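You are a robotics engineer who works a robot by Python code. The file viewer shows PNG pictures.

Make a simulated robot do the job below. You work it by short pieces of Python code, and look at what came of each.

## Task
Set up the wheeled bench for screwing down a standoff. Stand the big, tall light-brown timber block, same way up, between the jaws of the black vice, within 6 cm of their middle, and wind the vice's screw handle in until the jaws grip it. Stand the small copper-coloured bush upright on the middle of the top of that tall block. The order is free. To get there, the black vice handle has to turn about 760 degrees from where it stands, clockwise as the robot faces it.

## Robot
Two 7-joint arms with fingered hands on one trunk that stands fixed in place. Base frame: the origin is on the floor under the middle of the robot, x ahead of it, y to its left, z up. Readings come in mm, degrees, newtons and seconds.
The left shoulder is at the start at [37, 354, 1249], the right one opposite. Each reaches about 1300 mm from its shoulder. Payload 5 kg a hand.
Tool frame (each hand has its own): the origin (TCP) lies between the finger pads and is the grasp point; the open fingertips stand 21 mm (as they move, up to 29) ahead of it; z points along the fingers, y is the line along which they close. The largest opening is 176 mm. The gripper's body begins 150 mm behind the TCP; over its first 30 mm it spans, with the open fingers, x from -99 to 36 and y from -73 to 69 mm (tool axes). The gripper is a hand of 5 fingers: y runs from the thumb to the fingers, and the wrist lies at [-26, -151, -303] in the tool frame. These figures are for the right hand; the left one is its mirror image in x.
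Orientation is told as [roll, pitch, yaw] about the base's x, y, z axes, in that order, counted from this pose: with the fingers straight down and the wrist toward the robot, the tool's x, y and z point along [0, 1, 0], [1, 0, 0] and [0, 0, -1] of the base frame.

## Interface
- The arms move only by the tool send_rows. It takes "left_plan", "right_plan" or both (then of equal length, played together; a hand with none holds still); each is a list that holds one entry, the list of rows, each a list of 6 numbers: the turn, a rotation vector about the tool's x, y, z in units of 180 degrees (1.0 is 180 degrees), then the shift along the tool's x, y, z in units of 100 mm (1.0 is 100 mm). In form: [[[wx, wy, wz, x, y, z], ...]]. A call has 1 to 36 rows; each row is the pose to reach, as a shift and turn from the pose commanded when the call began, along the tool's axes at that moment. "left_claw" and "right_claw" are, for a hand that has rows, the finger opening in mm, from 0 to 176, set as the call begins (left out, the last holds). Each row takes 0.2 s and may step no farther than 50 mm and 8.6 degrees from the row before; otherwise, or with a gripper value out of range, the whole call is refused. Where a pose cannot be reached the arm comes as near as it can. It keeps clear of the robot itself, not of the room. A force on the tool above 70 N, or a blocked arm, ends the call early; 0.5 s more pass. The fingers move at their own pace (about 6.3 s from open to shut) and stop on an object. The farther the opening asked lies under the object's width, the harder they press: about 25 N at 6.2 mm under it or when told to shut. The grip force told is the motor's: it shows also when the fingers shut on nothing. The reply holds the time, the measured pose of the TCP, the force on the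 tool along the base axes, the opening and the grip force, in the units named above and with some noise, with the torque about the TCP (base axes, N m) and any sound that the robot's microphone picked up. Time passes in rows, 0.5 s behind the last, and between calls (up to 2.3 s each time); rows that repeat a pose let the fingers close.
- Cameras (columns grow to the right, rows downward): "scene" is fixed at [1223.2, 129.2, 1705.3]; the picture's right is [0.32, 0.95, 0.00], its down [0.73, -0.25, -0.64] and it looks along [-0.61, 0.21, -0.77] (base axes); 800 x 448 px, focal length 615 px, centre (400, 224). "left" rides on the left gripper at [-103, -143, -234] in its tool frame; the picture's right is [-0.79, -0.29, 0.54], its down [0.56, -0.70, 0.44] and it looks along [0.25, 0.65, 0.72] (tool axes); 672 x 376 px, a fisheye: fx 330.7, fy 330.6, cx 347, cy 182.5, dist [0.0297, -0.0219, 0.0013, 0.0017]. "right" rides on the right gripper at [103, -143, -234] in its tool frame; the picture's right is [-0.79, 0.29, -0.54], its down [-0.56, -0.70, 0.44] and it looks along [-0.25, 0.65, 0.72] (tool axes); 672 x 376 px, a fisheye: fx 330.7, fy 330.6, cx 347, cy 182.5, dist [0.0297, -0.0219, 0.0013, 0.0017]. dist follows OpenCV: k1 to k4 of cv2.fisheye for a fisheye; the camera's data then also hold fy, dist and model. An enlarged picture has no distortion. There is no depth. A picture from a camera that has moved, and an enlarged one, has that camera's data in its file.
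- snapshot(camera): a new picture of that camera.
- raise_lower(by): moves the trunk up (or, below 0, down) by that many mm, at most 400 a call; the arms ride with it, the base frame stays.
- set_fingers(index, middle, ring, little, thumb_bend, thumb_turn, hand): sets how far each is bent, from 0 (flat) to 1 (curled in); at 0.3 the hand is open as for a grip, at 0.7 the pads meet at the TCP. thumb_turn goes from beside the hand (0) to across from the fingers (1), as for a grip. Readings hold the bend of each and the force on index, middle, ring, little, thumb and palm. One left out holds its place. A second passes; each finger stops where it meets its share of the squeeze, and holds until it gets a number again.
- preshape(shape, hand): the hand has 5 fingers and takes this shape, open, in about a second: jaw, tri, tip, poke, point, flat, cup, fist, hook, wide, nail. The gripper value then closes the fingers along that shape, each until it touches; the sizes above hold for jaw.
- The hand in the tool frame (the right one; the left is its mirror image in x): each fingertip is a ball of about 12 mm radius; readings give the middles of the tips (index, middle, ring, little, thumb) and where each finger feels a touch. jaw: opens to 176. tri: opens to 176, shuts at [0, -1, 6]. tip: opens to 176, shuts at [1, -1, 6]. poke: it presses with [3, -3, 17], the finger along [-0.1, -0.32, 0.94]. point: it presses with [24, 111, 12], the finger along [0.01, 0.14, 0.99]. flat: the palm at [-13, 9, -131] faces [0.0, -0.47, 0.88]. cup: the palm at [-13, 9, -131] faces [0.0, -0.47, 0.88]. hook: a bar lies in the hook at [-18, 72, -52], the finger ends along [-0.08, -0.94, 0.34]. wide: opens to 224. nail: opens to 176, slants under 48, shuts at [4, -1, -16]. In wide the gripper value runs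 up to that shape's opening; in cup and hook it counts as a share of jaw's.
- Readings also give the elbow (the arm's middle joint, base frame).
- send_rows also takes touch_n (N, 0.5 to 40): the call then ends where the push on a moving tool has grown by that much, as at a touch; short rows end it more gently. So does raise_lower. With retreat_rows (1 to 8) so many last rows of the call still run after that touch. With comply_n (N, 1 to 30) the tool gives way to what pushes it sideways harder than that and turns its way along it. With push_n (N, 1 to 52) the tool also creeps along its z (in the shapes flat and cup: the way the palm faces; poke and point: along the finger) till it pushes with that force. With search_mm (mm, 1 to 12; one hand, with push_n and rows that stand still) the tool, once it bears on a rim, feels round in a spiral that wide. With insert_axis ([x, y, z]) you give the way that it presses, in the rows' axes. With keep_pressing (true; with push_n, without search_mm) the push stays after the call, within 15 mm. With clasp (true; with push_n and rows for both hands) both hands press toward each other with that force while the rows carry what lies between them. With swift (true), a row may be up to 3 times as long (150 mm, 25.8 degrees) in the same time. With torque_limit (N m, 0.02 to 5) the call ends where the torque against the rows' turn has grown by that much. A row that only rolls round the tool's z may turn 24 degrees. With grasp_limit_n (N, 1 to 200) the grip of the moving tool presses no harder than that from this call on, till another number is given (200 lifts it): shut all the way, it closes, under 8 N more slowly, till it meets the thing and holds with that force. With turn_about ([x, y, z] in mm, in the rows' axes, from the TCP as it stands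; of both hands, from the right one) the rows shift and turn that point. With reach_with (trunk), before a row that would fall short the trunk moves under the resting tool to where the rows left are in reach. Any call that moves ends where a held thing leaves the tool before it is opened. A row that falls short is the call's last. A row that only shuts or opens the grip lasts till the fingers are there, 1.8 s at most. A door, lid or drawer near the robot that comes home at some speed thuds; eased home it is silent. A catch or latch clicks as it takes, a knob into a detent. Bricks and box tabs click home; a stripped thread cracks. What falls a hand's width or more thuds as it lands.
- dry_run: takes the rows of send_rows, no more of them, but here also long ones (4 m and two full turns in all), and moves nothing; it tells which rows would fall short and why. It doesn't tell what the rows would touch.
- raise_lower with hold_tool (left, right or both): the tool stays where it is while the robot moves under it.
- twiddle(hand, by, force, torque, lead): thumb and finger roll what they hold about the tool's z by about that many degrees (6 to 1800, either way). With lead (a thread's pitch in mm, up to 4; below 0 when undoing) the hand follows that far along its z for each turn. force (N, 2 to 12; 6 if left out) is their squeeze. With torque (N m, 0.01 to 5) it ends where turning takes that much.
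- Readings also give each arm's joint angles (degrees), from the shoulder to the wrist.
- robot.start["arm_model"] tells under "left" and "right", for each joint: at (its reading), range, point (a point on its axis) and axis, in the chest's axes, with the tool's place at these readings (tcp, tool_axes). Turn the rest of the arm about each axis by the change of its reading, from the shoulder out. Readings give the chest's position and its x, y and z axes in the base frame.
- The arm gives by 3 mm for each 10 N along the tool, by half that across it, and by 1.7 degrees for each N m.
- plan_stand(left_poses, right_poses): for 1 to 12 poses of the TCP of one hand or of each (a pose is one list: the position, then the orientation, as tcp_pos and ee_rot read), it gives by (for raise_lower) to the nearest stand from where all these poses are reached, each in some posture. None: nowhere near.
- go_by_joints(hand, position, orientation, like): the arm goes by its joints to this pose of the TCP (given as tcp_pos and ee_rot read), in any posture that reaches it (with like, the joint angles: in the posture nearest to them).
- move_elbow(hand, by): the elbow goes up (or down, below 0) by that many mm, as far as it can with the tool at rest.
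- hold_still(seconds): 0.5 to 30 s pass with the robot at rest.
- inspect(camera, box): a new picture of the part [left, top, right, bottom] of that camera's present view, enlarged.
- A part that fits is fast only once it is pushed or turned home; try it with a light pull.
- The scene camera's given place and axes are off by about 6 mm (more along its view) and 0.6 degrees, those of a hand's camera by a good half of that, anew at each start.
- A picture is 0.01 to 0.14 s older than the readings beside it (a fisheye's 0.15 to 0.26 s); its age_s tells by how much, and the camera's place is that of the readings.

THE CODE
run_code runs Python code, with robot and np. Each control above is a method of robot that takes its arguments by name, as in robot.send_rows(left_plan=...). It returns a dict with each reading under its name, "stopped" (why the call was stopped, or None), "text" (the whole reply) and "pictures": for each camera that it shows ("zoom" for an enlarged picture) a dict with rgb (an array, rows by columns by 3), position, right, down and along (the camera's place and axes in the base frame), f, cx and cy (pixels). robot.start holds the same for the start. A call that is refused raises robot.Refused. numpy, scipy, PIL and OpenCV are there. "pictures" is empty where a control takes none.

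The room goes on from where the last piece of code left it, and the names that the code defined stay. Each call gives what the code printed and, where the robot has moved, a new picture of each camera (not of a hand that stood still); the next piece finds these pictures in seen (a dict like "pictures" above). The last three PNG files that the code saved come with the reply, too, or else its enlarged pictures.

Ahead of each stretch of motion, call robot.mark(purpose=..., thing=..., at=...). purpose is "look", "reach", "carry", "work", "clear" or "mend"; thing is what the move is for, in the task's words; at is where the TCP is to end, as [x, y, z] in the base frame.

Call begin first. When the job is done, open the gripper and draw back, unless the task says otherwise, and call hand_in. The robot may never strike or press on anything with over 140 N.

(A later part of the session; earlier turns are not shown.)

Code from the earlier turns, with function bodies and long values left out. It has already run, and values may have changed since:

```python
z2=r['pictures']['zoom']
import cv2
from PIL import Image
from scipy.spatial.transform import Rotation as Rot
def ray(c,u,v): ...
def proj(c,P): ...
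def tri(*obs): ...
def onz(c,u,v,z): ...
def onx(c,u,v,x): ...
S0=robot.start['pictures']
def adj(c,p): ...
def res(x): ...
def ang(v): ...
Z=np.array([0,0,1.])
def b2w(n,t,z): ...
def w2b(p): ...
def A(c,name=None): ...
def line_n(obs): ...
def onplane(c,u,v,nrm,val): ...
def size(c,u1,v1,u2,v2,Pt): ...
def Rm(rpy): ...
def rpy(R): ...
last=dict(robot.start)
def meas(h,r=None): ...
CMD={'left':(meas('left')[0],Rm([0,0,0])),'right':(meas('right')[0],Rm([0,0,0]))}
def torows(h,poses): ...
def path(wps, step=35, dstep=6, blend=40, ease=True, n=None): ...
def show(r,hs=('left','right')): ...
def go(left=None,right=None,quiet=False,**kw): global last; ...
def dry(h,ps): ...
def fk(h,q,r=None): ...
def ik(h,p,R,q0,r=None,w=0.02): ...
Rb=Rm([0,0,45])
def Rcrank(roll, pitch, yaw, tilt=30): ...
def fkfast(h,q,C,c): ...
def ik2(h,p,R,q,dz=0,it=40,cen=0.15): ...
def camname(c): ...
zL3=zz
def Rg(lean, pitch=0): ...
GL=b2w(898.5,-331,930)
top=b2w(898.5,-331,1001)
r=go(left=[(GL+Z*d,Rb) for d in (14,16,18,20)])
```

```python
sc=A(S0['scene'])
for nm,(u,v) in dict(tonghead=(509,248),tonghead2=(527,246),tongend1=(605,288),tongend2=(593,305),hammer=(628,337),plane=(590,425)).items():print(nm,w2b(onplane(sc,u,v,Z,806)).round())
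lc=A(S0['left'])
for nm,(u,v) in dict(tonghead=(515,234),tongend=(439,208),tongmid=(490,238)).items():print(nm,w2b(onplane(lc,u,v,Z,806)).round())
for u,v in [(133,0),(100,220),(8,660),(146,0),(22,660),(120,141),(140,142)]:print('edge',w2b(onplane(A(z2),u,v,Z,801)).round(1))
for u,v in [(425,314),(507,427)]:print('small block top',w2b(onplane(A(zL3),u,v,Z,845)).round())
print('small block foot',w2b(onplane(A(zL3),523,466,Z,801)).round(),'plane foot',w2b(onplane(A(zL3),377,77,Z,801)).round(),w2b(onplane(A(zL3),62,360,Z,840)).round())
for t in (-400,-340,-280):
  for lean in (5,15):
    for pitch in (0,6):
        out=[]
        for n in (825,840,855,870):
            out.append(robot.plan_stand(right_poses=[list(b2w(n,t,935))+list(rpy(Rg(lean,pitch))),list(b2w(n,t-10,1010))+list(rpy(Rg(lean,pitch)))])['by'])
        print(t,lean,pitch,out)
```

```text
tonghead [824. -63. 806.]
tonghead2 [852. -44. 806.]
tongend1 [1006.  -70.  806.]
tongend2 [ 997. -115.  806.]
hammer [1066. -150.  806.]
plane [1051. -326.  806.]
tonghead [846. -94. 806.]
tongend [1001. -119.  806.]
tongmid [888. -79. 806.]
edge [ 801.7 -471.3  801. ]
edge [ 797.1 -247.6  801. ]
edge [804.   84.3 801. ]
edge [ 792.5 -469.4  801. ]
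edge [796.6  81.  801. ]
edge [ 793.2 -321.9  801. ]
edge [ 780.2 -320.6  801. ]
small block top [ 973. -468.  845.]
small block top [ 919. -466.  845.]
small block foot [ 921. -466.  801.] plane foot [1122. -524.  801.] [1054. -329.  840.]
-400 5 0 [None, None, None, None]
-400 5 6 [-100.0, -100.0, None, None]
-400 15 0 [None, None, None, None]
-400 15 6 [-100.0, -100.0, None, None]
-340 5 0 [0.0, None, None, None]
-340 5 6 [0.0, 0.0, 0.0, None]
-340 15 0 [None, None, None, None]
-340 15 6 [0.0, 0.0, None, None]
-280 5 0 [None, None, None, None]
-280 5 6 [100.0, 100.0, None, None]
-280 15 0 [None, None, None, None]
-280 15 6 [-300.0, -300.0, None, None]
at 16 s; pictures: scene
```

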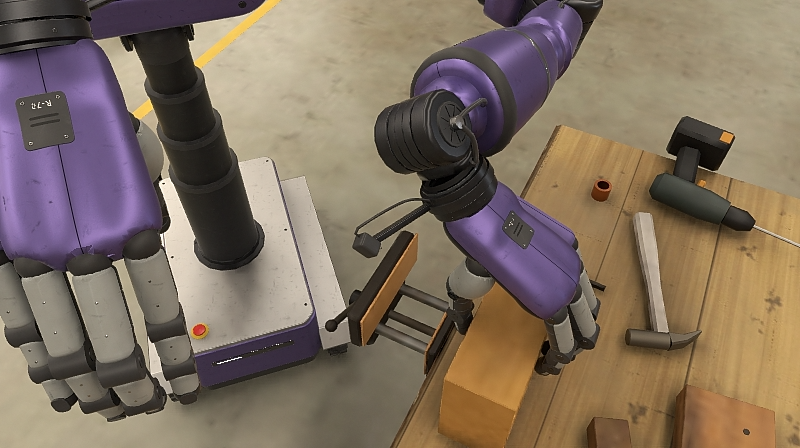

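```python
def dry2(l,r_):print(robot.dry_run(left_plan=[torows('left',l)],right_plan=[torows('right',r_)])['text'])
def poses(nb,tb,ztop,RL,RR,dl=52,dr=52,depl=40,depr=44):return (b2w(nb,tb+dl,ztop-depl),RL),(b2w(nb,tb-dr,ztop-depr),RR)
for (ll,pl,lr,pr,nb) in [(-20,-4,10,6,842),(-20,-2,10,3,842),(-20,-6,10,8,850)]:
    RL=Rg(ll,pl);RR=Rg(lr,pr)
    seq=[poses(nb-10,-285,1060,RL,RR),poses(nb,-285,981,RL,RR),poses(nb,-285,1005,RL,RR),poses(716,-214,1005,RL,RR),poses(720,-214,880,RL,RR)]
    print('----',ll,pl,lr,pr,nb);dry2([s_[0] for s_ in seq],[s_[1] for s_ in seq])
    ql=last['left_joint angles'];qr=last['right_joint angles']
    for a,b in seq:
        ql,el,_=ik2('left',a[0]-[15,0,-10],a[1],ql);qr,er,_=ik2('right',b[0]-[15,0,-10],b[1],qr);print(ql.round(),round(el,1),qr.round(),round(er,1))
    print('cams',w2b(a[0]+a[1]@[-103,-143,-234]).round(),w2b(b[0]+b[1]@[103,-143,-234]).round())
print(fk('left',last['left_joint angles'])[0],last['left_tcp_pos'],fk('right',last['right_joint angles'])[0],last['right_tcp_pos'])
```

```text
---- -20 -4 10 6 842
every row is in reach
left fingertips at the last pose, as now bent (base frame): [[675.0, 427.0, 832.0], [655.0, 447.0, 822.0], [635.0, 467.0, 819.0], [612.0, 491.0, 829.0], [582.0, 352.0, 838.0]]
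right fingertips at the last pose, as now bent (base frame): [[760.0, 397.0, 842.0], [780.0, 376.0, 836.0], [802.0, 355.0, 838.0], [820.0, 328.0, 864.0], [623.0, 250.0, 821.0]]
[ 79.  63. -64. 123.  55. -93. 104.] 0.0 [  99.   -9.  -92.   59.  -95.   48. -150.] 0.0
[ 70.  64. -64. 122.  48. -87. 105.] 0.0 [  94.  -10.  -95.   56.  -98.   43. -150.] 0.0
[ 72.  64. -63. 122.  50. -89. 104.] 0.0 [  96.  -10.  -94.   56.  -97.   45. -150.] 0.0
[ 72.  69. -64. 142.  51. -96. 116.] 0.0 [ 101.   -0.  -99.   87. -111.   46. -122.] 0.0
[ 49.  67. -59. 139.  34. -90. 116.] 0.0 [  92.   -1. -103.   84. -122.   42. -118.] 0.0
cams [ 594. -176. 1104.] [ 553. -202. 1068.]
---- -20 -2 10 3 842
every row is in reach
left fingertips at the last pose, as now bent (base frame): [[674.0, 428.0, 834.0], [655.0, 448.0, 824.0], [634.0, 468.0, 821.0], [611.0, 491.0, 831.0], [583.0, 351.0, 836.0]]
right fingertips at the last pose, as now bent (base frame): [[759.0, 397.0, 837.0], [780.0, 377.0, 830.0], [801.0, 356.0, 832.0], [821.0, 330.0, 859.0], [624.0, 249.0, 826.0]]
[ 79.  63. -64. 124.  52. -94. 105.] 0.0 [  99.  -11.  -90.   54.  -93.   52. -154.] 0.0
[ 69.  63. -64. 123.  45. -89. 106.] 0.0 [  94.  -12.  -93.   51.  -95.   47. -155.] 0.0
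[ 71.  63. -63. 123.  47. -90. 105.] 0.0 [  95.  -12.  -92.   52.  -94.   49. -155.] 0.0
[ 71.  68. -64. 143.  48. -98. 117.] 0.0 [ 101.   -1.  -98.   84. -106.   48. -127.] 0.0
[ 48.  66. -58. 140.  31. -92. 116.] 0.0 [  93.   -3. -103.   81. -116.   43. -123.] 0.0
cams [ 585. -177. 1100.] [ 565. -204. 1077.]
---- -20 -6 10 8 850
every row is in reach
left fingertips at the last pose, as now bent (base frame): [[675.0, 426.0, 830.0], [655.0, 446.0, 820.0], [635.0, 467.0, 817.0], [613.0, 491.0, 827.0], [582.0, 352.0, 840.0]]
right fingertips at the last pose, as now bent (base frame): [[760.0, 396.0, 845.0], [781.0, 375.0, 839.0], [802.0, 354.0, 841.0], [819.0, 327.0, 867.0], [623.0, 251.0, 818.0]]
[ 79.  64. -64. 121.  57. -91. 102.] 0.0 [  99.   -8.  -93.   59.  -97.   45. -148.] 0.0
[ 71.  64. -64. 120.  50. -85. 102.] 0.0 [  94.  -10.  -96.   57.  -99.   41. -148.] 0.0
[ 73.  64. -63. 120.  52. -87. 102.] 0.0 [  96.  -10.  -95.   57.  -98.   42. -149.] 0.0
[ 72.  70. -64. 141.  53. -94. 115.] 0.0 [ 101.    1.  -99.   89. -115.   45. -118.] 0.0
[ 50.  68. -59. 138.  37. -88. 115.] 0.0 [  91.   -0. -102.   86. -127.   42. -115.] 0.0
cams [ 602. -174. 1108.] [ 546. -201. 1062.]
[857.27626488 401.41816501 957.12804022] [870.1, 401.3, 943.9] [ 831.30504065   12.18429225 1223.43549001] [848.0, 12.7, 1210.6]
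at 16 s; pictures: scene
```

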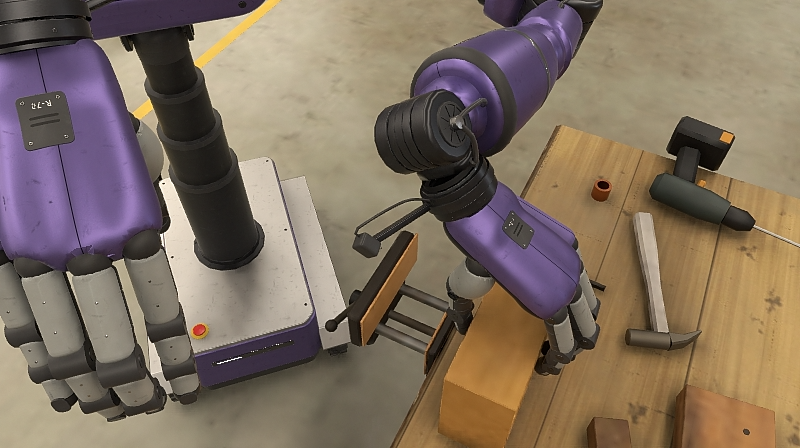

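```python
for (ll,pl,lr,pr,nb) in [(-16,-3,15,6,899),(-16,-5,15,8,899),(-16,-7,15,10,899),(-18,-4,10,6,899),(-18,-2,10,4,899)]:
    RL=Rg(ll,pl);RR=Rg(lr,pr)
    seq=[poses(nb-10,-324,1060,RL,RR),poses(nb,-324,981,RL,RR),poses(nb,-324,1005,RL,RR),poses(716,-214,1005,RL,RR),poses(720,-214,880,RL,RR)]
    print('----',ll,pl,lr,pr,nb);print(robot.dry_run(left_plan=[torows('left',[s_[0] for s_ in seq])],right_plan=[torows('right',[s_[1] for s_ in seq])])['text'].split('\n')[0])
    ql=last['left_joint angles'];qr=last['right_joint angles']
    for a,b in seq:
        ql,el,_=ik2('left',a[0]-[15,0,-13],a[1],ql);qr,er,_=ik2('right',b[0]-[15,0,-13],b[1],qr);print(ql.round(),round(el,1),qr.round(),round(er,1))
    print('cams',w2b(a[0]+a[1]@[-103,-143,-234]).round(),w2b(b[0]+b[1]@[103,-143,-234]).round())
```

```text
---- -16 -3 15 6 899
right hand would fall short: row 1, 2, 3 (row 1: joint 7 at its end (1 is at the shoulder); short by 7.0 mm and 1.0 degrees; another posture of the arm reaches the last pose; with reach_with the robot looks for a place from which the rows are in reach)
[ 83.  57. -68. 111.  54. -93.  97.] 0.0 [  95.  -17.  -83.   34.  -87.   50. -171.] 0.0
[ 76.  57. -68. 111.  48. -88.  98.] 0.0 [  90.  -20.  -83.   28.  -87.   47. -172.] 19.5
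[ 78.  57. -68. 111.  50. -90.  98.] 0.0 [  91.  -20.  -83.   29.  -87.   48. -172.] 16.1
[  78.   67.  -70.  141.   53. -100.  117.] 0.0 [  99.    2.  -97.   86. -109.   44. -123.] 0.0
[ 56.  65. -65. 138.  36. -95. 116.] 0.0 [  90.    0. -101.   83. -119.   39. -121.] 0.0
cams [ 589. -195. 1100.] [ 553. -223. 1073.]
---- -16 -5 15 8 899
right hand would fall short: row 2, 3 (row 2: joint 7 at its end (1 is at the shoulder); short by 53.0 mm and 0.0 degrees; another posture of the arm reaches the last pose; with reach_with the robot looks for a place from which the rows are in reach)
[ 84.  57. -68. 110.  56. -92.  96.] 0.0 [  95.  -15.  -84.   39.  -88.   47. -167.] 0.0
[ 76.  58. -68. 110.  50. -87.  97.] 0.0 [  89.  -17.  -85.   34.  -89.   44. -171.] 0.0
[ 79.  58. -68. 110.  52. -89.  97.] 0.0 [  91.  -17.  -85.   35.  -88.   45. -171.] 0.0
[ 79.  67. -70. 140.  55. -98. 115.] 0.0 [  99.    3.  -98.   88. -113.   42. -120.] 0.0
[ 57.  66. -65. 138.  38. -93. 115.] 0.0 [  89.    1. -101.   85. -123.   38. -117.] 0.0
cams [ 598. -193. 1104.] [ 546. -221. 1067.]
---- -16 -7 15 10 899
every row is in reach
[ 84.  57. -68. 109.  58. -92.  95.] 0.0 [  95.  -13.  -86.   43.  -90.   45. -164.] 0.0
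[ 77.  58. -68. 109.  53. -86.  96.] 0.0 [  89.  -15.  -87.   39.  -90.   41. -167.] 0.0
[ 79.  58. -68. 108.  55. -88.  96.] 0.0 [  91.  -15.  -86.   39.  -90.   42. -167.] 0.0
[ 79.  68. -69. 139.  58. -97. 114.] 0.0 [  98.    3.  -98.   90. -117.   42. -116.] 0.0
[ 58.  67. -65. 137.  41. -91. 114.] 0.0 [  88.    2. -100.   87. -128.   39. -114.] 0.0
cams [ 607. -192. 1108.] [ 539. -220. 1061.]
---- -18 -4 10 6 899
right hand would fall short: row 2, 3 (row 2: joint 7 at its end (1 is at the shoulder); short by 68.0 mm and 0.0 degrees; another posture of the arm reaches the last pose; with reach_with the robot looks for a place from which the rows are in reach)
[ 82.  58. -66. 112.  54. -91.  98.] 0.0 [  96.  -18.  -86.   36.  -89.   50. -168.] 0.0
[ 74.  58. -66. 111.  48. -86.  98.] 0.0 [  91.  -20.  -87.   31.  -90.   46. -171.] 0.0
[ 76.  58. -66. 111.  50. -88.  98.] 0.0 [  93.  -20.  -87.   32.  -90.   47. -171.] 0.0
[ 75.  68. -67. 141.  53. -98. 116.] 0.0 [ 101.   -0.  -98.   87. -111.   46. -122.] 0.0
[ 53.  67. -62. 139.  36. -92. 116.] 0.0 [  92.   -1. -103.   84. -122.   42. -118.] 0.0
cams [ 594. -185. 1103.] [ 553. -202. 1068.]
---- -18 -2 10 4 899
right hand would fall short: row 1, 2, 3 (row 1: joint 7 at its end (1 is at the shoulder); short by 10.0 mm and 1.0 degrees; another posture of the arm reaches the last pose; with reach_with the robot looks for a place from which the rows are in reach)
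[ 81.  58. -66. 113.  52. -92.  99.] 0.0 [  97.  -20.  -85.   30.  -88.   53. -172.] 0.1
[ 73.  58. -66. 112.  46. -87. 100.] 0.0 [  91.  -23.  -85.   24.  -89.   49. -172.] 26.0
[ 75.  58. -65. 112.  47. -89.  99.] 0.0 [  93.  -23.  -84.   24.  -88.   50. -172.] 24.0
[  75.   67.  -67.  142.   50. -100.  117.] 0.0 [ 101.   -1.  -98.   85. -108.   47. -125.] 0.0
[ 52.  66. -62. 139.  33. -94. 116.] 0.0 [  93.   -2. -103.   82. -117.   42. -122.] 0.0
cams [ 585. -186. 1099.] [ 561. -203. 1074.]
at 16 s; pictures: scene
```

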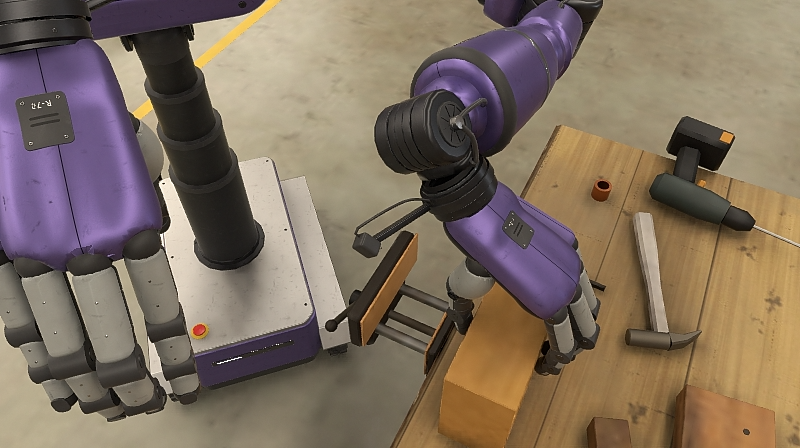

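```python
Gs=b2w(853,-297,947.5)
robot.mark(purpose='carry',thing='tall light-brown timber block',at=Gs.round().tolist())
Ga=b2w(898.5,-331,947.5)
r=go(left=[(Ga+(Gs-Ga)*f,Rb) for f in (0.03,0.1,0.2,0.3,0.4)])
za3=robot.inspect(camera='scene',box=[420,360,540,448])['pictures']['zoom']
```

```text
t 17.8 stopped None
left bench [ 881.6 -319.4  943.5] {'tcp_pos': [849.2, 397.5, 943.5], 'ee_rot': [-0.4, -0.4, 45.1], 'contact_force': [5.5, 1.5, -11.7], 'torque': [-0.04, -0.03, 0.0], 'gripper_width': 90.1, 'grasp_force': 24.7, 'shape': 'jaw', 'bend': [0.48, 0.49, 0.49, 0.51, 0.51, 0.99], 'finger forces': [14.6, 8.4, 2.4, 0.9, 21.4, 0.1], 'fingertips': [[-10.6, 59.5, 6.7], [20.8, 58.5, 7.2], [48.4, 59.1, -0.4], [74.7, 58.3, -20.3], [-1.8, -59.8, 5.0]], 'touch': [[-10.4, 49.8, 7.4], [19.2, 49.0, 6.0], [47.4, 47.8, -0.5], [73.1, 47.4, -20.9], [-1.6, -47.8, 4.9]], 'joint angles': [78.0, 41.9, -67.8, 101.1, 41.2, -106.3, 90.7], 'elbow': [418.7, 661.9, 1155.3]}
{"left joints allow a turn about the tool's z of": [180.0, -110.0], 'trunk travel left (down, up)': [-409.0, 392.0], 'chest position': [36.9, 0.9, 1251.1], 'chest axes': [[0.9967, -0.0001, -0.0812], [0.0, 1.0, -0.0004], [0.0812, 0.0004, 0.9967]]}
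at 18 s; pictures: scene, left, 142_zoom.png
```

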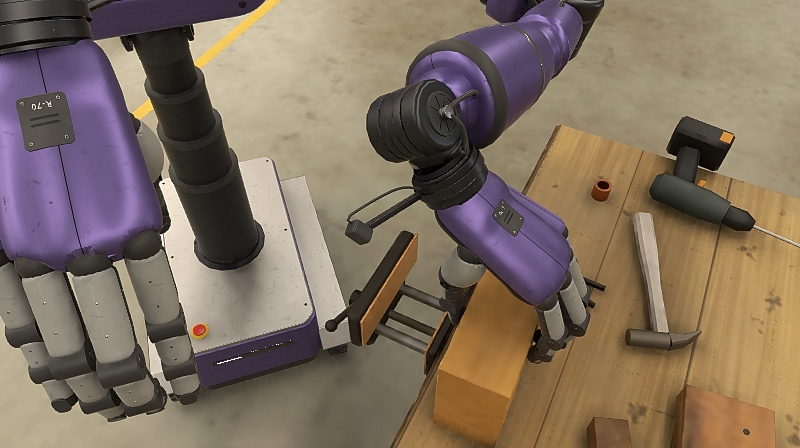

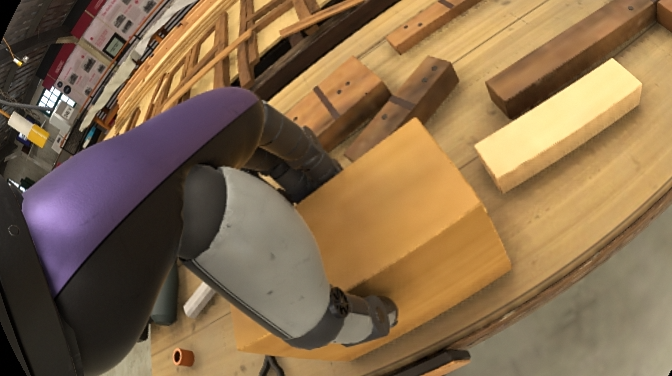

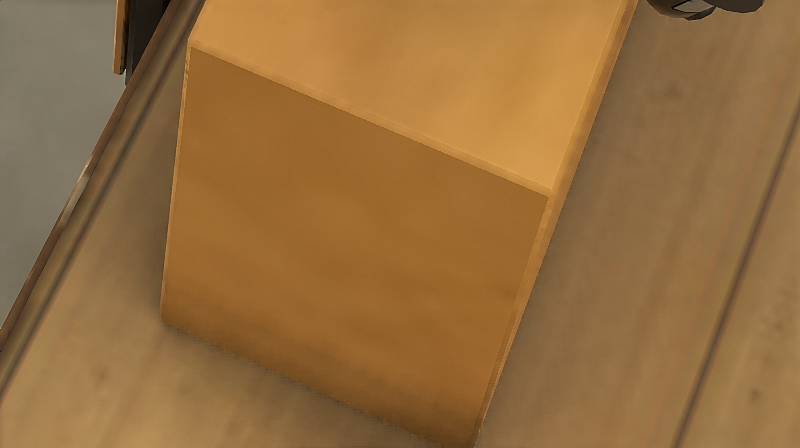

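```python
r=go(left=[(Ga+(Gs-Ga)*f,Rb) for f in (0.46,0.58,0.7,0.82,0.93)]+[(Gs-Z*1,Rb),(Gs-Z*3,Rb)])
zL4=robot.inspect(camera='left',box=[360,100,540,280])['pictures']['zoom'];zL4['name']='left'
zL5=robot.inspect(camera='left',box=[160,320,260,376])['pictures']['zoom'];zL5['name']='left'
```

```text
t 19.5 stopped None
left bench [ 856.5 -297.8  943. ] {'tcp_pos': [816.2, 395.1, 943.0], 'ee_rot': [-0.4, -0.2, 45.1], 'contact_force': [4.1, 1.9, -7.7], 'torque': [-0.03, -0.02, 0.04], 'gripper_width': 90.0, 'grasp_force': 24.8, 'shape': 'jaw', 'bend': [0.49, 0.49, 0.5, 0.52, 0.51, 1.0], 'finger forces': [14.2, 8.2, 2.6, 2.4, 22.7, 0.0], 'fingertips': [[-10.6, 59.5, 6.7], [20.8, 58.5, 7.2], [48.4, 59.1, -0.4], [74.0, 56.4, -21.7], [-1.8, -59.8, 5.0]], 'touch': [[-10.7, 49.4, 7.4], [19.1, 48.7, 7.1], [48.5, 48.0, 0.2], [74.5, 47.4, -22.0], [-0.8, -48.3, 4.3]], 'joint angles': [77.3, 43.7, -67.7, 106.3, 42.3, -108.6, 93.5], 'elbow': [408.7, 672.1, 1151.9]}
{"left joints allow a turn about the tool's z of": [240.0, -100.0], 'trunk travel left (down, up)': [-409.0, 392.0], 'chest position': [36.5, 0.8, 1251.2], 'chest axes': [[0.9967, -0.0001, -0.0808], [0.0, 1.0, -0.0003], [0.0808, 0.0003, 0.9967]]}
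at 20 s; pictures: scene, left, 145_zoom.png, 146_zoom.png
```

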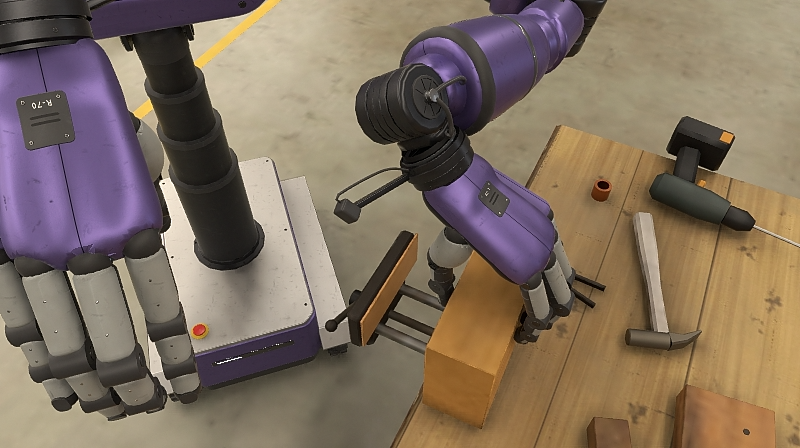

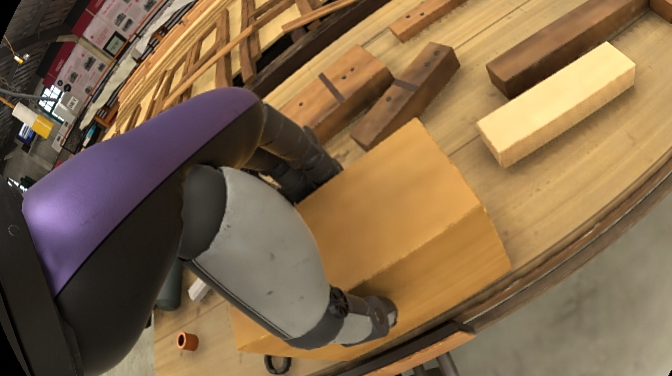

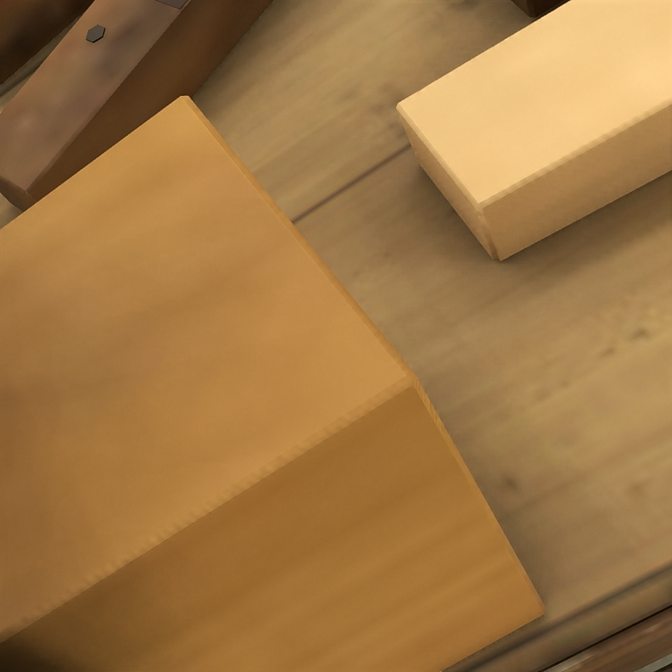

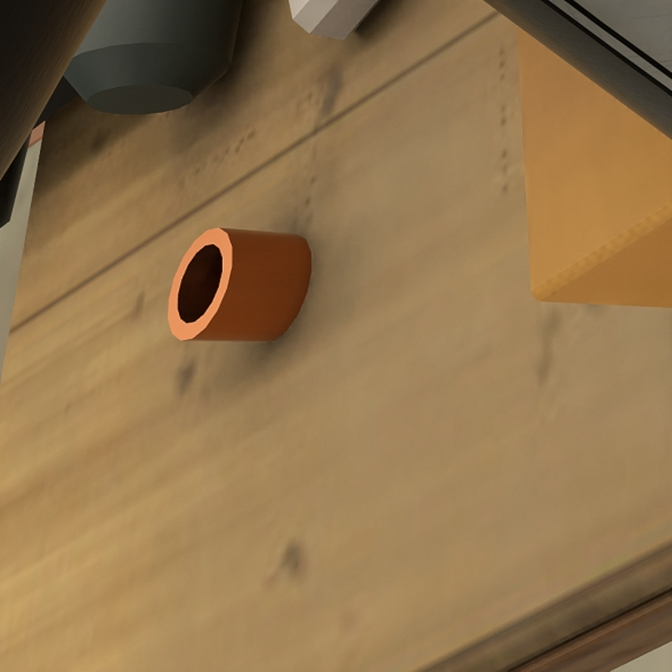

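```python
cs=[w2b(onplane(A(zL4),186,95,Z,981)),w2b(onplane(A(zL4),413,377,Z,981)),w2b(onplane(A(zL5),532,301,Z,981)),w2b(onplane(A(zL4),545,612,Z,801))]
print(np.round(cs,1),(cs[0]+cs[2])/2)
nb,tb=856,float(((cs[0]+cs[2])/2)[1])
RL=Rg(-18,-4.5);RR=Rg(15,7)
(GL,_),(GR,_)=poses(nb,tb,981,RL,RR,dl=54,dr=54,depl=42,depr=47)
pr_=path([CMD['right'],(GR-RR[:,2]*95,RR),(GR,RR)],step=38,blend=45)
pl0=(b2w(856,-297,944),Rb)
pl_=[pl0]*2+path([pl0,(GL,RL)],n=7);pl_+=[pl_[-1]]*(len(pr_)-len(pl_))
dry2(pl_,pr_)
for a,b in zip(pl_,pr_):print(w2b(a[0]).round(),w2b(b[0]).round(),np.linalg.norm(a[0]+a[1]@[-103,-143,-234]-b[0]-b[1]@[103,-143,-234]).round())
```

```text
[[ 905.4 -405.8  981. ]
 [ 810.2 -408.3  981. ]
 [ 803.3 -180.4  981. ]
 [ 810.4 -407.5  801. ]] [ 854.38701697 -293.07124476  981.        ]
every row is in reach
left fingertips at the last pose, as now bent (base frame): [[825.0, 468.0, 931.0], [805.0, 489.0, 921.0], [785.0, 509.0, 919.0], [762.0, 531.0, 932.0], [734.0, 393.0, 938.0]]
right fingertips at the last pose, as now bent (base frame): [[914.0, 435.0, 942.0], [934.0, 415.0, 934.0], [955.0, 394.0, 933.0], [974.0, 365.0, 957.0], [776.0, 290.0, 918.0]]
[ 856. -297.  944.] [ 616. -582. 1205.] 293.0
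[ 856. -297.  944.] [ 634. -566. 1191.] 281.0
[ 856. -293.  944.] [ 656. -545. 1174.] 262.0
[ 856. -284.  943.] [ 679. -524. 1156.] 241.0
[ 856. -273.  942.] [ 702. -503. 1138.] 221.0
[ 856. -261.  941.] [ 724. -482. 1120.] 202.0
[ 856. -250.  940.] [ 747. -461. 1102.] 188.0
[ 856. -243.  939.] [ 770. -440. 1084.] 173.0
[ 856. -239.  939.] [ 792. -419. 1066.] 155.0
[ 856. -239.  939.] [ 815. -398. 1048.] 133.0
[ 856. -239.  939.] [ 834. -380. 1027.] 109.0
[ 856. -239.  939.] [ 846. -366. 1000.] 87.0
[ 856. -239.  939.] [ 852. -356.  967.] 71.0
[ 856. -239.  939.] [ 855. -350.  944.] 70.0
[ 856. -239.  939.] [ 856. -347.  934.] 72.0
at 20 s; pictures: scene
```

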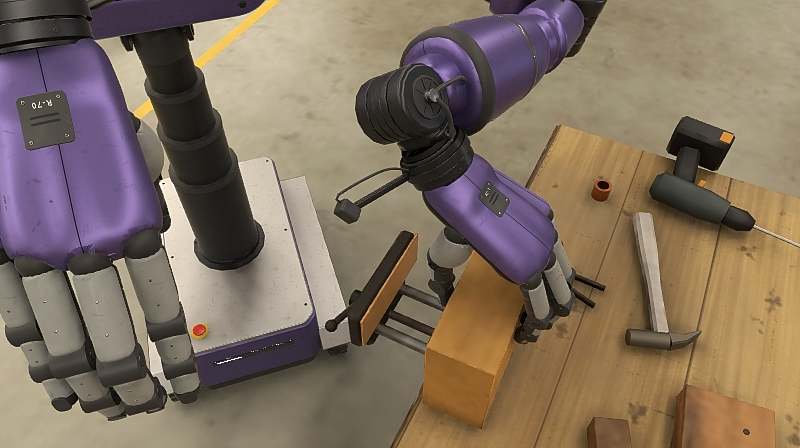

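```python
Rz=lambda a:Rot.from_euler('z',a,degrees=True).as_matrix()
Cb=b2w(855,-293,981)
def hands(C,yaw):
    Y=Rz(yaw);return (C+Y@b2w(0,54,-42),Y@RL),(C+Y@b2w(0,-54,-47),Y@RR)
HL,HR=hands(Cb,1.5)
pr_=path([CMD['right'],(HR[0]-HR[1][:,2]*100,HR[1]),HR],step=38,blend=45)
pl_=[pl0]*3+path([pl0,HL],n=7);pl_+=[pl_[-1]]*(len(pr_)-len(pl_))
robot.mark(purpose='reach',thing='tall light-brown timber block',at=HR[0].round().tolist())
r=go(left=pl_,right=pr_,left_claw=122,right_claw=132)
```

```text
t 23.7 stopped None
left bench [ 855.  -238.8  936.5] {'tcp_pos': [773.4, 435.7, 936.5], 'ee_rot': [-17.7, 4.0, 45.0], 'contact_force': [-1.0, -0.3, 0.3], 'torque': [-0.01, -0.03, 0.02], 'gripper_width': 121.5, 'grasp_force': 0.0, 'shape': 'jaw', 'bend': [0.43, 0.43, 0.42, 0.43, 0.42, 0.99], 'finger forces': [0.0, 0.0, 0.0, 0.1, 0.1, 0.0], 'fingertips': [[-10.4, 73.2, 7.0], [19.9, 73.3, 6.8], [47.6, 74.0, 0.4], [74.0, 75.1, -21.8], [-0.3, -75.4, 5.3]], 'joint angles': [67.7, 60.7, -59.7, 119.7, 46.3, -91.1, 102.2], 'elbow': [291.6, 772.3, 1142.6]}
right bench [ 852.5 -347.2  935.2] {'tcp_pos': [848.3, 357.3, 935.2], 'ee_rot': [14.9, -6.7, 44.8], 'contact_force': [-0.5, -0.7, 0.1], 'torque': [-0.03, -0.02, 0.0], 'gripper_width': 131.2, 'grasp_force': 0.1, 'shape': 'jaw', 'bend': [0.4, 0.4, 0.4, 0.4, 0.4, 0.99], 'finger forces': [0.1, 0.2, 0.0, 0.0, 0.1, 0.0], 'fingertips': [[10.1, 79.1, 7.1], [-19.1, 77.4, 7.4], [-48.2, 79.0, -0.2], [-74.6, 81.9, -24.1], [0.2, -79.8, 5.4]], 'joint angles': [89.9, -10.1, -87.6, 51.3, -95.7, 43.8, -159.1], 'elbow': [521.4, -229.7, 1215.9]}
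{"left joints allow a turn about the tool's z of": [250.0, -80.0], "right joints allow a turn about the tool's z of": [50.0, 0.0], 'trunk travel left (down, up)': [-409.0, 392.0], 'chest position': [35.2, 0.3, 1247.3], 'chest axes': [[0.9967, 0.0, -0.0813], [0.0, 1.0, -0.0001], [0.0813, 0.0001, 0.9967]]}
at 24 s; pictures: scene, right, left
```

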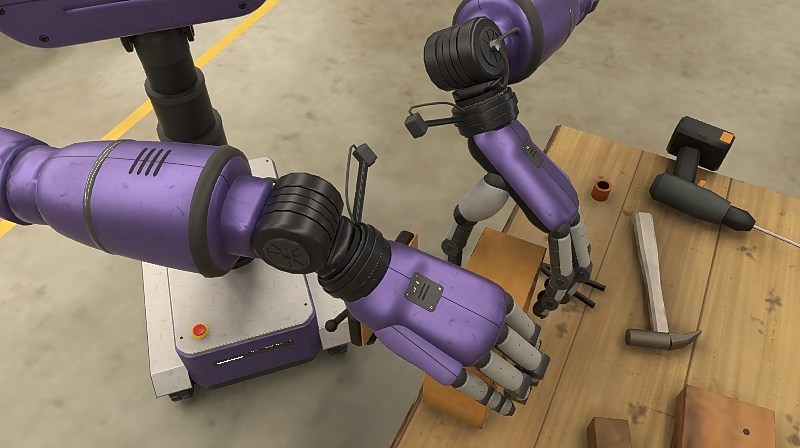

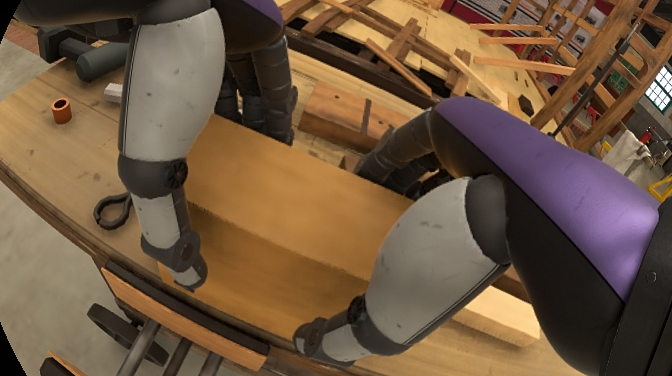

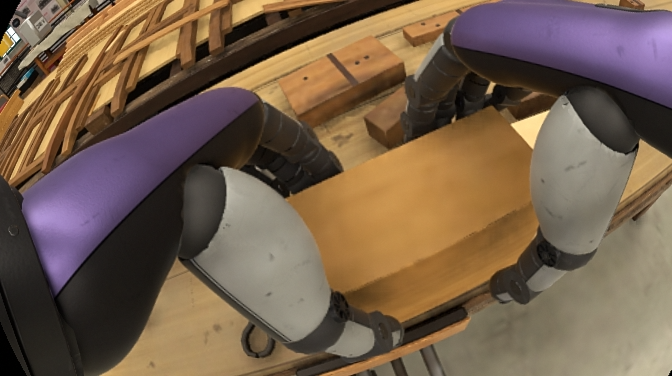

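```python
r=go(left=[HL]*9,right=[HR]*9,left_claw=75,right_claw=75)
```

```text
t 26.5 stopped None
left bench [ 854.2 -237.9  937.6] {'tcp_pos': [772.2, 435.8, 937.6], 'ee_rot': [-17.8, 3.7, 44.8], 'contact_force': [1.6, 2.6, 0.2], 'mean force': [1.69, 1.75, 0.28], 'torque': [0.14, -0.11, -0.09], 'gripper_width': 90.9, 'grasp_force': 25.1, 'shape': 'jaw', 'bend': [0.49, 0.49, 0.49, 0.52, 0.5, 1.0], 'finger forces': [13.8, 8.3, 3.0, 0.1, 22.1, 0.0], 'fingertips': [[-10.0, 59.2, 6.9], [19.3, 58.1, 6.8], [49.0, 59.3, 0.6], [74.7, 56.2, -20.7], [-0.3, -59.9, 4.6]], 'touch': [[-10.1, 48.9, 7.4], [18.9, 48.4, 8.0], [48.0, 49.0, 1.6], None, [0.0, -48.6, 5.7]], 'joint angles': [67.7, 60.7, -59.7, 119.8, 46.0, -91.0, 102.1], 'elbow': [291.6, 772.3, 1142.6]}
right bench [ 854.8 -346.4  933.5] {'tcp_pos': [849.4, 359.5, 933.5], 'ee_rot': [15.0, -6.6, 44.9], 'contact_force': [3.1, 2.5, 0.0], 'mean force': [2.33, 2.07, -0.01], 'torque': [-0.01, 0.05, 0.13], 'gripper_width': 92.6, 'grasp_force': 24.5, 'shape': 'jaw', 'bend': [0.48, 0.48, 0.48, 0.52, 0.49, 1.0], 'finger forces': [14.9, 8.3, 3.7, 0.0, 22.4, 0.0], 'fingertips': [[11.2, 60.6, 7.2], [-18.2, 61.8, 6.8], [-47.7, 60.7, 0.0], [-74.5, 57.3, -20.7], [-0.2, -58.7, 4.4]], 'touch': [[11.2, 51.3, 5.3], [-19.1, 51.2, 5.7], [-47.7, 51.2, -0.6], None, [0.8, -47.8, 6.0]], 'joint angles': [89.8, -10.4, -87.3, 50.6, -95.2, 43.9, -160.1], 'elbow': [520.3, -228.8, 1214.4]}
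{"left joints allow a turn about the tool's z of": [250.0, -80.0], "right joints allow a turn about the tool's z of": [50.0, 0.0], 'trunk travel left (down, up)': [-409.0, 392.0], 'chest position': [35.7, 0.7, 1247.2], 'chest axes': [[0.9967, 0.0, -0.0817], [0.0, 1.0, -0.0004], [0.0817, 0.0004, 0.9967]]}
at 27 s; pictures: scene, right, left
```

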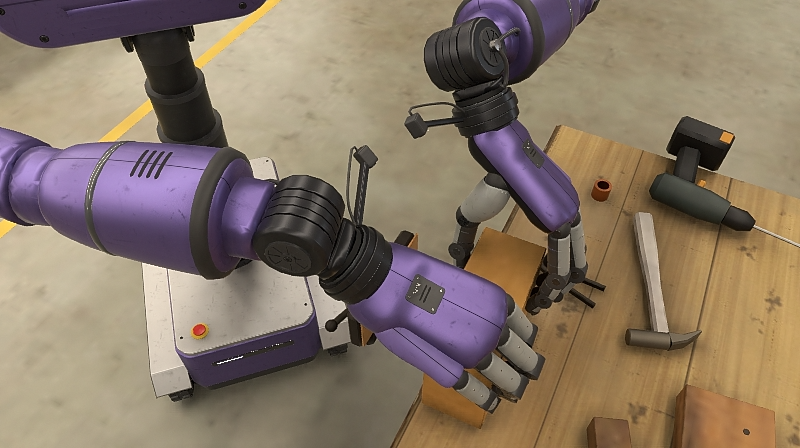

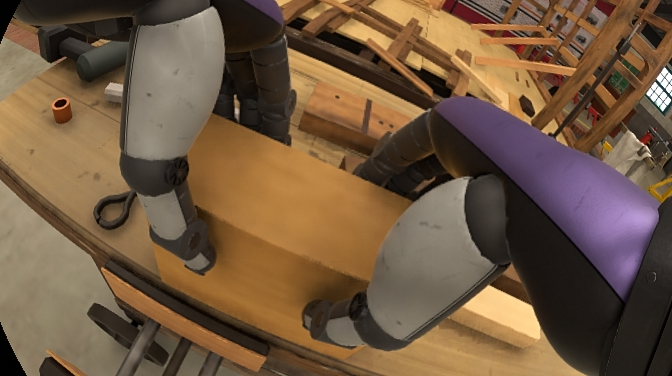

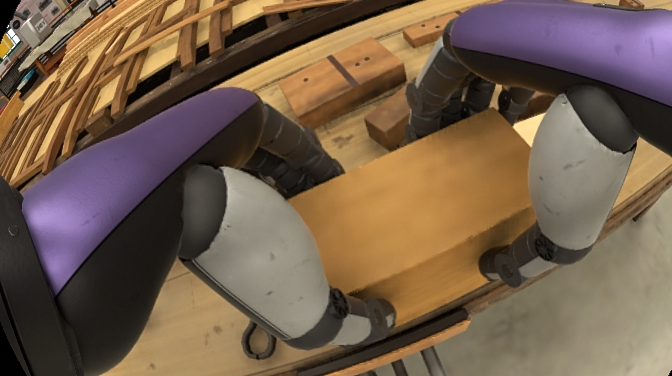

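```python
b0=robot.inspect(camera='left',box=[380,90,540,300])['pictures']['zoom']
robot.mark(purpose='carry',thing='tall light-brown timber block',at=hands(b2w(718,-214,880),0)[0][0].round().tolist())
def both(seq,**kw):
    hs=[hands(C,y) for C,y in seq];return go(left=[h[0] for h in hs],right=[h[1] for h in hs],**kw)
r=both([(Cb+Z*d,1.5) for d in (1.5,4,7,10,14,18,21,23)])
b1=robot.inspect(camera='left',box=[380,90,540,300])['pictures']['zoom']
```

```text
t 29.3 stopped None
left bench [ 853.5 -238.9  961.1] {'tcp_pos': [772.5, 434.6, 961.1], 'ee_rot': [-18.1, 4.1, 44.8], 'contact_force': [-1.5, -0.6, -13.8], 'torque': [0.16, -0.15, -0.08], 'gripper_width': 89.3, 'grasp_force': 24.9, 'shape': 'jaw', 'bend': [0.49, 0.49, 0.5, 0.52, 0.5, 1.0], 'finger forces': [12.9, 7.3, 3.3, 0.1, 24.0, 0.0], 'fingertips': [[-10.1, 58.2, 6.8], [19.9, 58.7, 8.0], [48.1, 57.9, -0.3], [74.7, 56.2, -20.7], [0.1, -61.6, 4.7]], 'touch': [[-9.8, 48.6, 8.8], [19.8, 49.0, 7.6], [47.9, 48.2, 0.9], None, [-0.5, -50.3, 5.1]], 'joint angles': [69.0, 60.5, -58.2, 120.1, 47.9, -92.7, 101.4], 'elbow': [291.4, 774.6, 1148.2]}
right bench [ 853.5 -346.3  956.3] {'tcp_pos': [848.4, 358.6, 956.3], 'ee_rot': [15.0, -6.2, 44.7], 'contact_force': [0.6, 0.5, -13.6], 'torque': [-0.13, 0.22, 0.05], 'gripper_width': 91.1, 'grasp_force': 25.1, 'shape': 'jaw', 'bend': [0.49, 0.49, 0.49, 0.52, 0.5, 1.0], 'finger forces': [12.9, 7.4, 2.7, 0.0, 22.5, 0.0], 'fingertips': [[10.6, 58.8, 6.0], [-20.5, 59.6, 7.0], [-47.7, 59.7, -0.2], [-74.5, 57.3, -20.7], [-0.2, -60.3, 5.9]], 'touch': [[11.2, 50.2, 6.0], [-20.4, 50.1, 5.2], [-48.1, 49.6, -1.4], None, [0.0, -48.8, 6.0]], 'joint angles': [91.4, -10.1, -86.8, 51.5, -94.7, 45.5, -159.0], 'elbow': [523.6, -233.0, 1228.4]}
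{"left joints allow a turn about the tool's z of": [250.0, -80.0], "right joints allow a turn about the tool's z of": [50.0, 0.0], 'trunk travel left (down, up)': [-409.0, 392.0], 'chest position': [37.7, 1.0, 1248.0], 'chest axes': [[0.9966, 0.0, -0.0828], [0.0, 1.0, -0.0006], [0.0828, 0.0006, 0.9966]]}
at 29 s; pictures: scene, right, left, 154_zoom.png, 156_zoom.png
```

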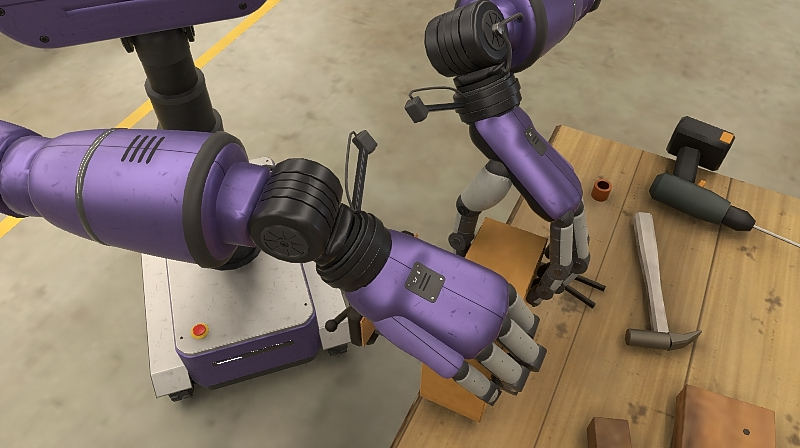

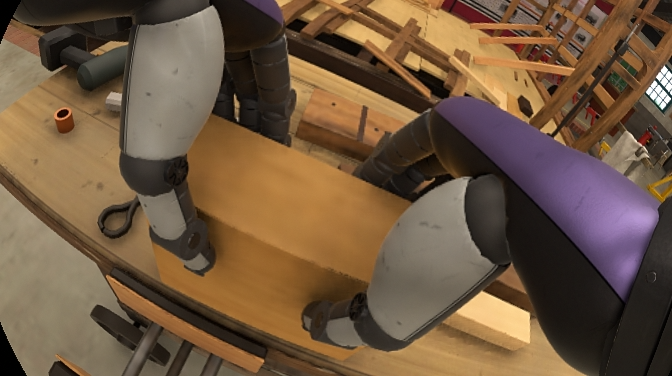

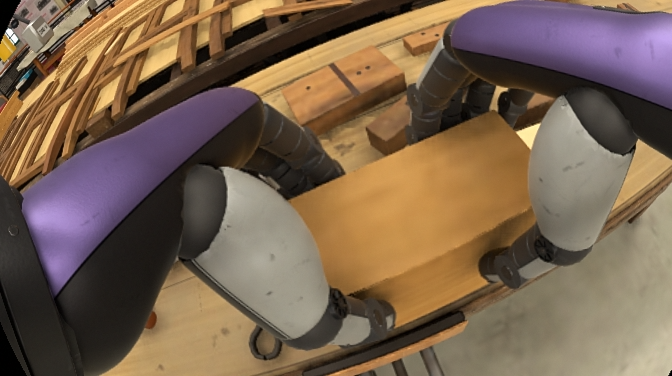

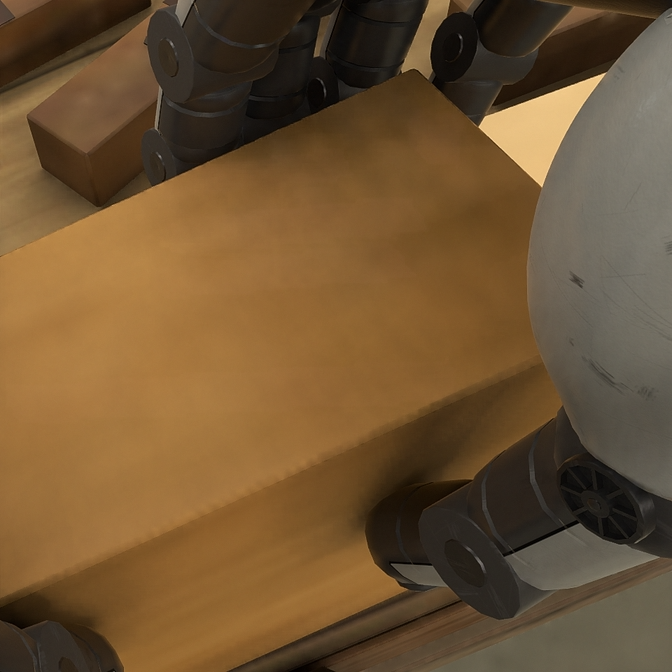

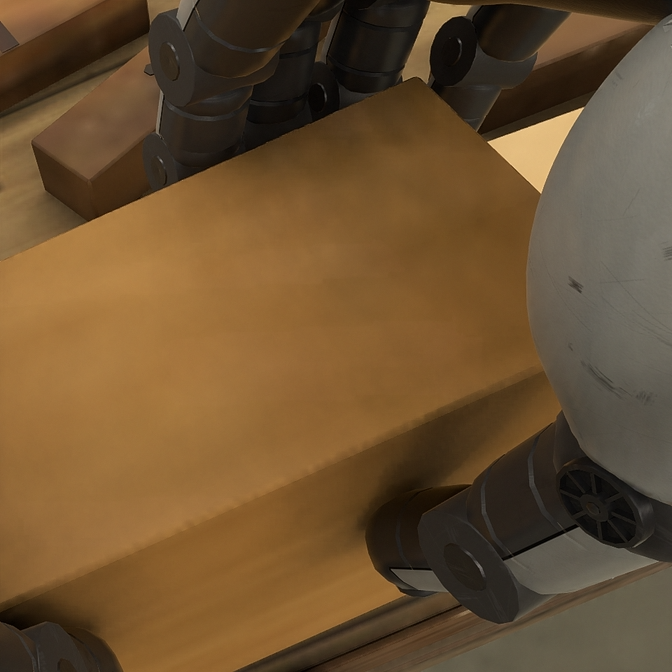

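```python
Ca=Cb+Z*23;Cv=b2w(717,-214,1004)
ss=[(1-np.cos(np.pi*(i+1)/16))/2 for i in range(16)]
seq=[(Ca+(Cv-Ca)*s_,1.5*(1-s_)) for s_ in ss]
full=seq+[(Cv-Z*d,0) for d in (30,60,90,125)]
hs=[hands(C,y) for C,y in full]
tx=robot.dry_run(left_plan=[torows('left',[h[0] for h in hs])],right_plan=[torows('right',[h[1] for h in hs])])['text'];print(tx)
if tx.startswith('every row'):
    r=both(seq)
    b2=robot.inspect(camera='left',box=[380,90,540,300])['pictures']['zoom']
```

```text
every row is in reach
left fingertips at the last pose, as now bent (base frame): [[670.0, 426.0, 828.0], [651.0, 446.0, 818.0], [630.0, 467.0, 817.0], [608.0, 488.0, 829.0], [577.0, 351.0, 836.0]]
right fingertips at the last pose, as now bent (base frame): [[730.0, 365.0, 834.0], [752.0, 344.0, 827.0], [771.0, 323.0, 826.0], [789.0, 298.0, 839.0], [651.0, 276.0, 820.0]]
t 33.0 stopped None
left bench [ 716.6 -160.2  961.2] {'tcp_pos': [620.0, 393.4, 961.2], 'ee_rot': [-18.2, 4.0, 43.3], 'contact_force': [-1.1, -0.6, -14.5], 'torque': [0.15, -0.17, -0.14], 'gripper_width': 89.4, 'grasp_force': 24.6, 'shape': 'jaw', 'bend': [0.49, 0.49, 0.5, 0.52, 0.5, 1.0], 'finger forces': [12.4, 6.7, 2.8, 0.1, 24.0, 0.1], 'fingertips': [[-10.1, 58.2, 6.8], [19.8, 57.6, 8.6], [49.5, 57.8, 0.1], [74.7, 56.2, -20.7], [0.1, -61.6, 4.7]], 'touch': [[-10.3, 48.3, 7.3], [20.7, 47.7, 8.2], [48.6, 47.8, 0.9], None, [0.4, -50.0, 5.4]], 'joint angles': [65.5, 67.4, -57.3, 141.3, 49.9, -99.1, 113.4], 'elbow': [240.9, 802.1, 1163.4]}
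right bench [ 713.6 -267.3  957.6] {'tcp_pos': [693.6, 315.6, 957.6], 'ee_rot': [15.1, -6.4, 43.2], 'contact_force': [0.9, 1.6, -13.8], 'torque': [-0.15, 0.1, -0.07], 'gripper_width': 90.1, 'grasp_force': 25.2, 'shape': 'jaw', 'bend': [0.49, 0.48, 0.49, 0.52, 0.5, 1.0], 'finger forces': [13.4, 7.3, 3.1, 0.0, 21.7, 0.1], 'fingertips': [[9.7, 59.0, 7.9], [-19.2, 59.5, 6.1], [-47.7, 59.7, -0.2], [-74.5, 57.3, -20.7], [0.5, -60.0, 5.8]], 'touch': [[9.7, 50.0, 6.0], [-18.4, 49.1, 6.0], [-47.6, 49.5, -1.0], None, [0.2, -49.4, 7.1]], 'joint angles': [94.5, 2.6, -92.6, 87.5, -114.0, 47.1, -124.1], 'elbow': [535.6, -339.2, 1254.7]}
{"left joints allow a turn about the tool's z of": [270.0, -60.0], "right joints allow a turn about the tool's z of": [50.0, -20.0], 'trunk travel left (down, up)': [-409.0, 392.0], 'chest position': [36.2, 1.4, 1250.7], 'chest axes': [[0.9967, 0.0, -0.0811], [0.0, 1.0, -0.0007], [0.0811, 0.0007, 0.9967]]}
at 33 s; pictures: scene, right, left, 160_zoom.png
```

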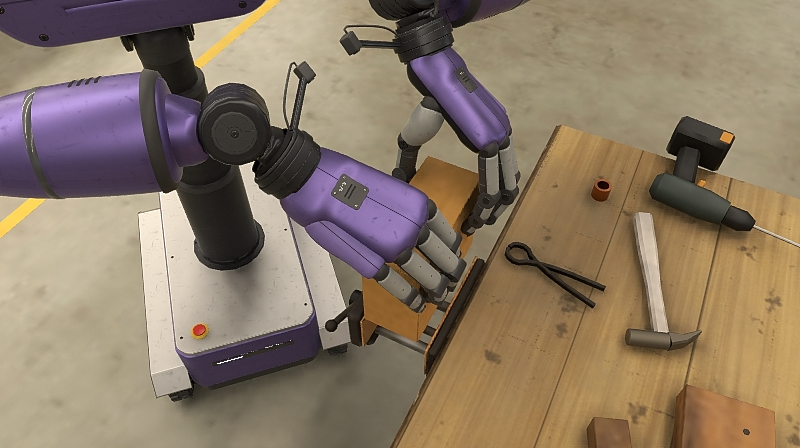

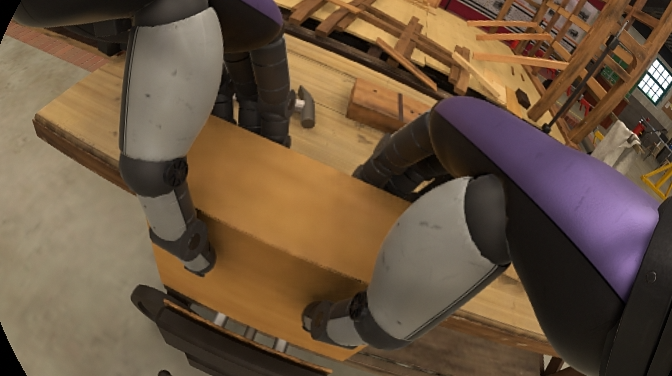

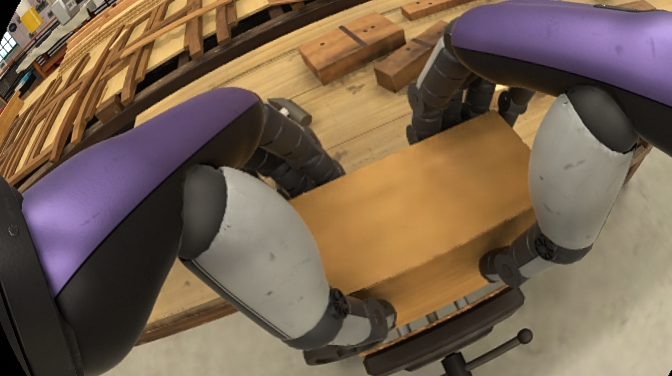

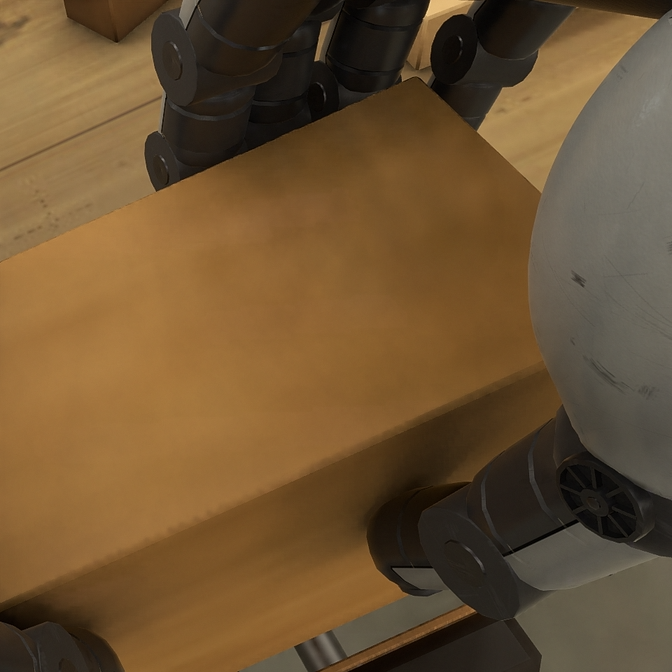

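```python
def insp(cam,box):
    z=robot.inspect(camera=cam,box=box)['pictures']['zoom'];z['name']=cam;return z
c1=insp('right',[120,230,380,376]);c2=insp('left',[340,255,550,376]);c3=insp('scene',[335,270,475,375])
def overlay(c,segs,fn):
    im=c['rgb'].copy();ca=A(c)
    for a,b,col in segs:
        pts=proj(ca,np.linspace(a,b,25))
        for p in pts:
            if np.all(np.abs(p)<5000):cv2.circle(im,(int(round(p[0])),int(round(p[1]))),1,col,-1)
    Image.fromarray(im).save(fn)
def box(n0,n1,t0,t1,z0,z1,col):
    V=lambda i,j,k:b2w((n0,n1)[i],(t0,t1)[j],(z0,z1)[k]);o=[]
    for a in(0,1):
        for b in(0,1):o+=[(V(0,a,b),V(1,a,b),col),(V(a,0,b),V(a,1,b),col),(V(a,b,0),V(a,b,1),col)]
    return o
segs=box(668,764,-328,-100,822,1002,(0,255,0))+box(655.3,655.3,-323,-105,718,801.4,(0,120,255))+box(777,777,-323,-105,718,801.4,(255,0,0))
for c,fn in((c1,'o1.png'),(c2,'o2.png'),(c3,'o3.png')):overlay(c,segs,fn)
```

```text
at 33 s; pictures: o1.png, o2.png, o3.png
```

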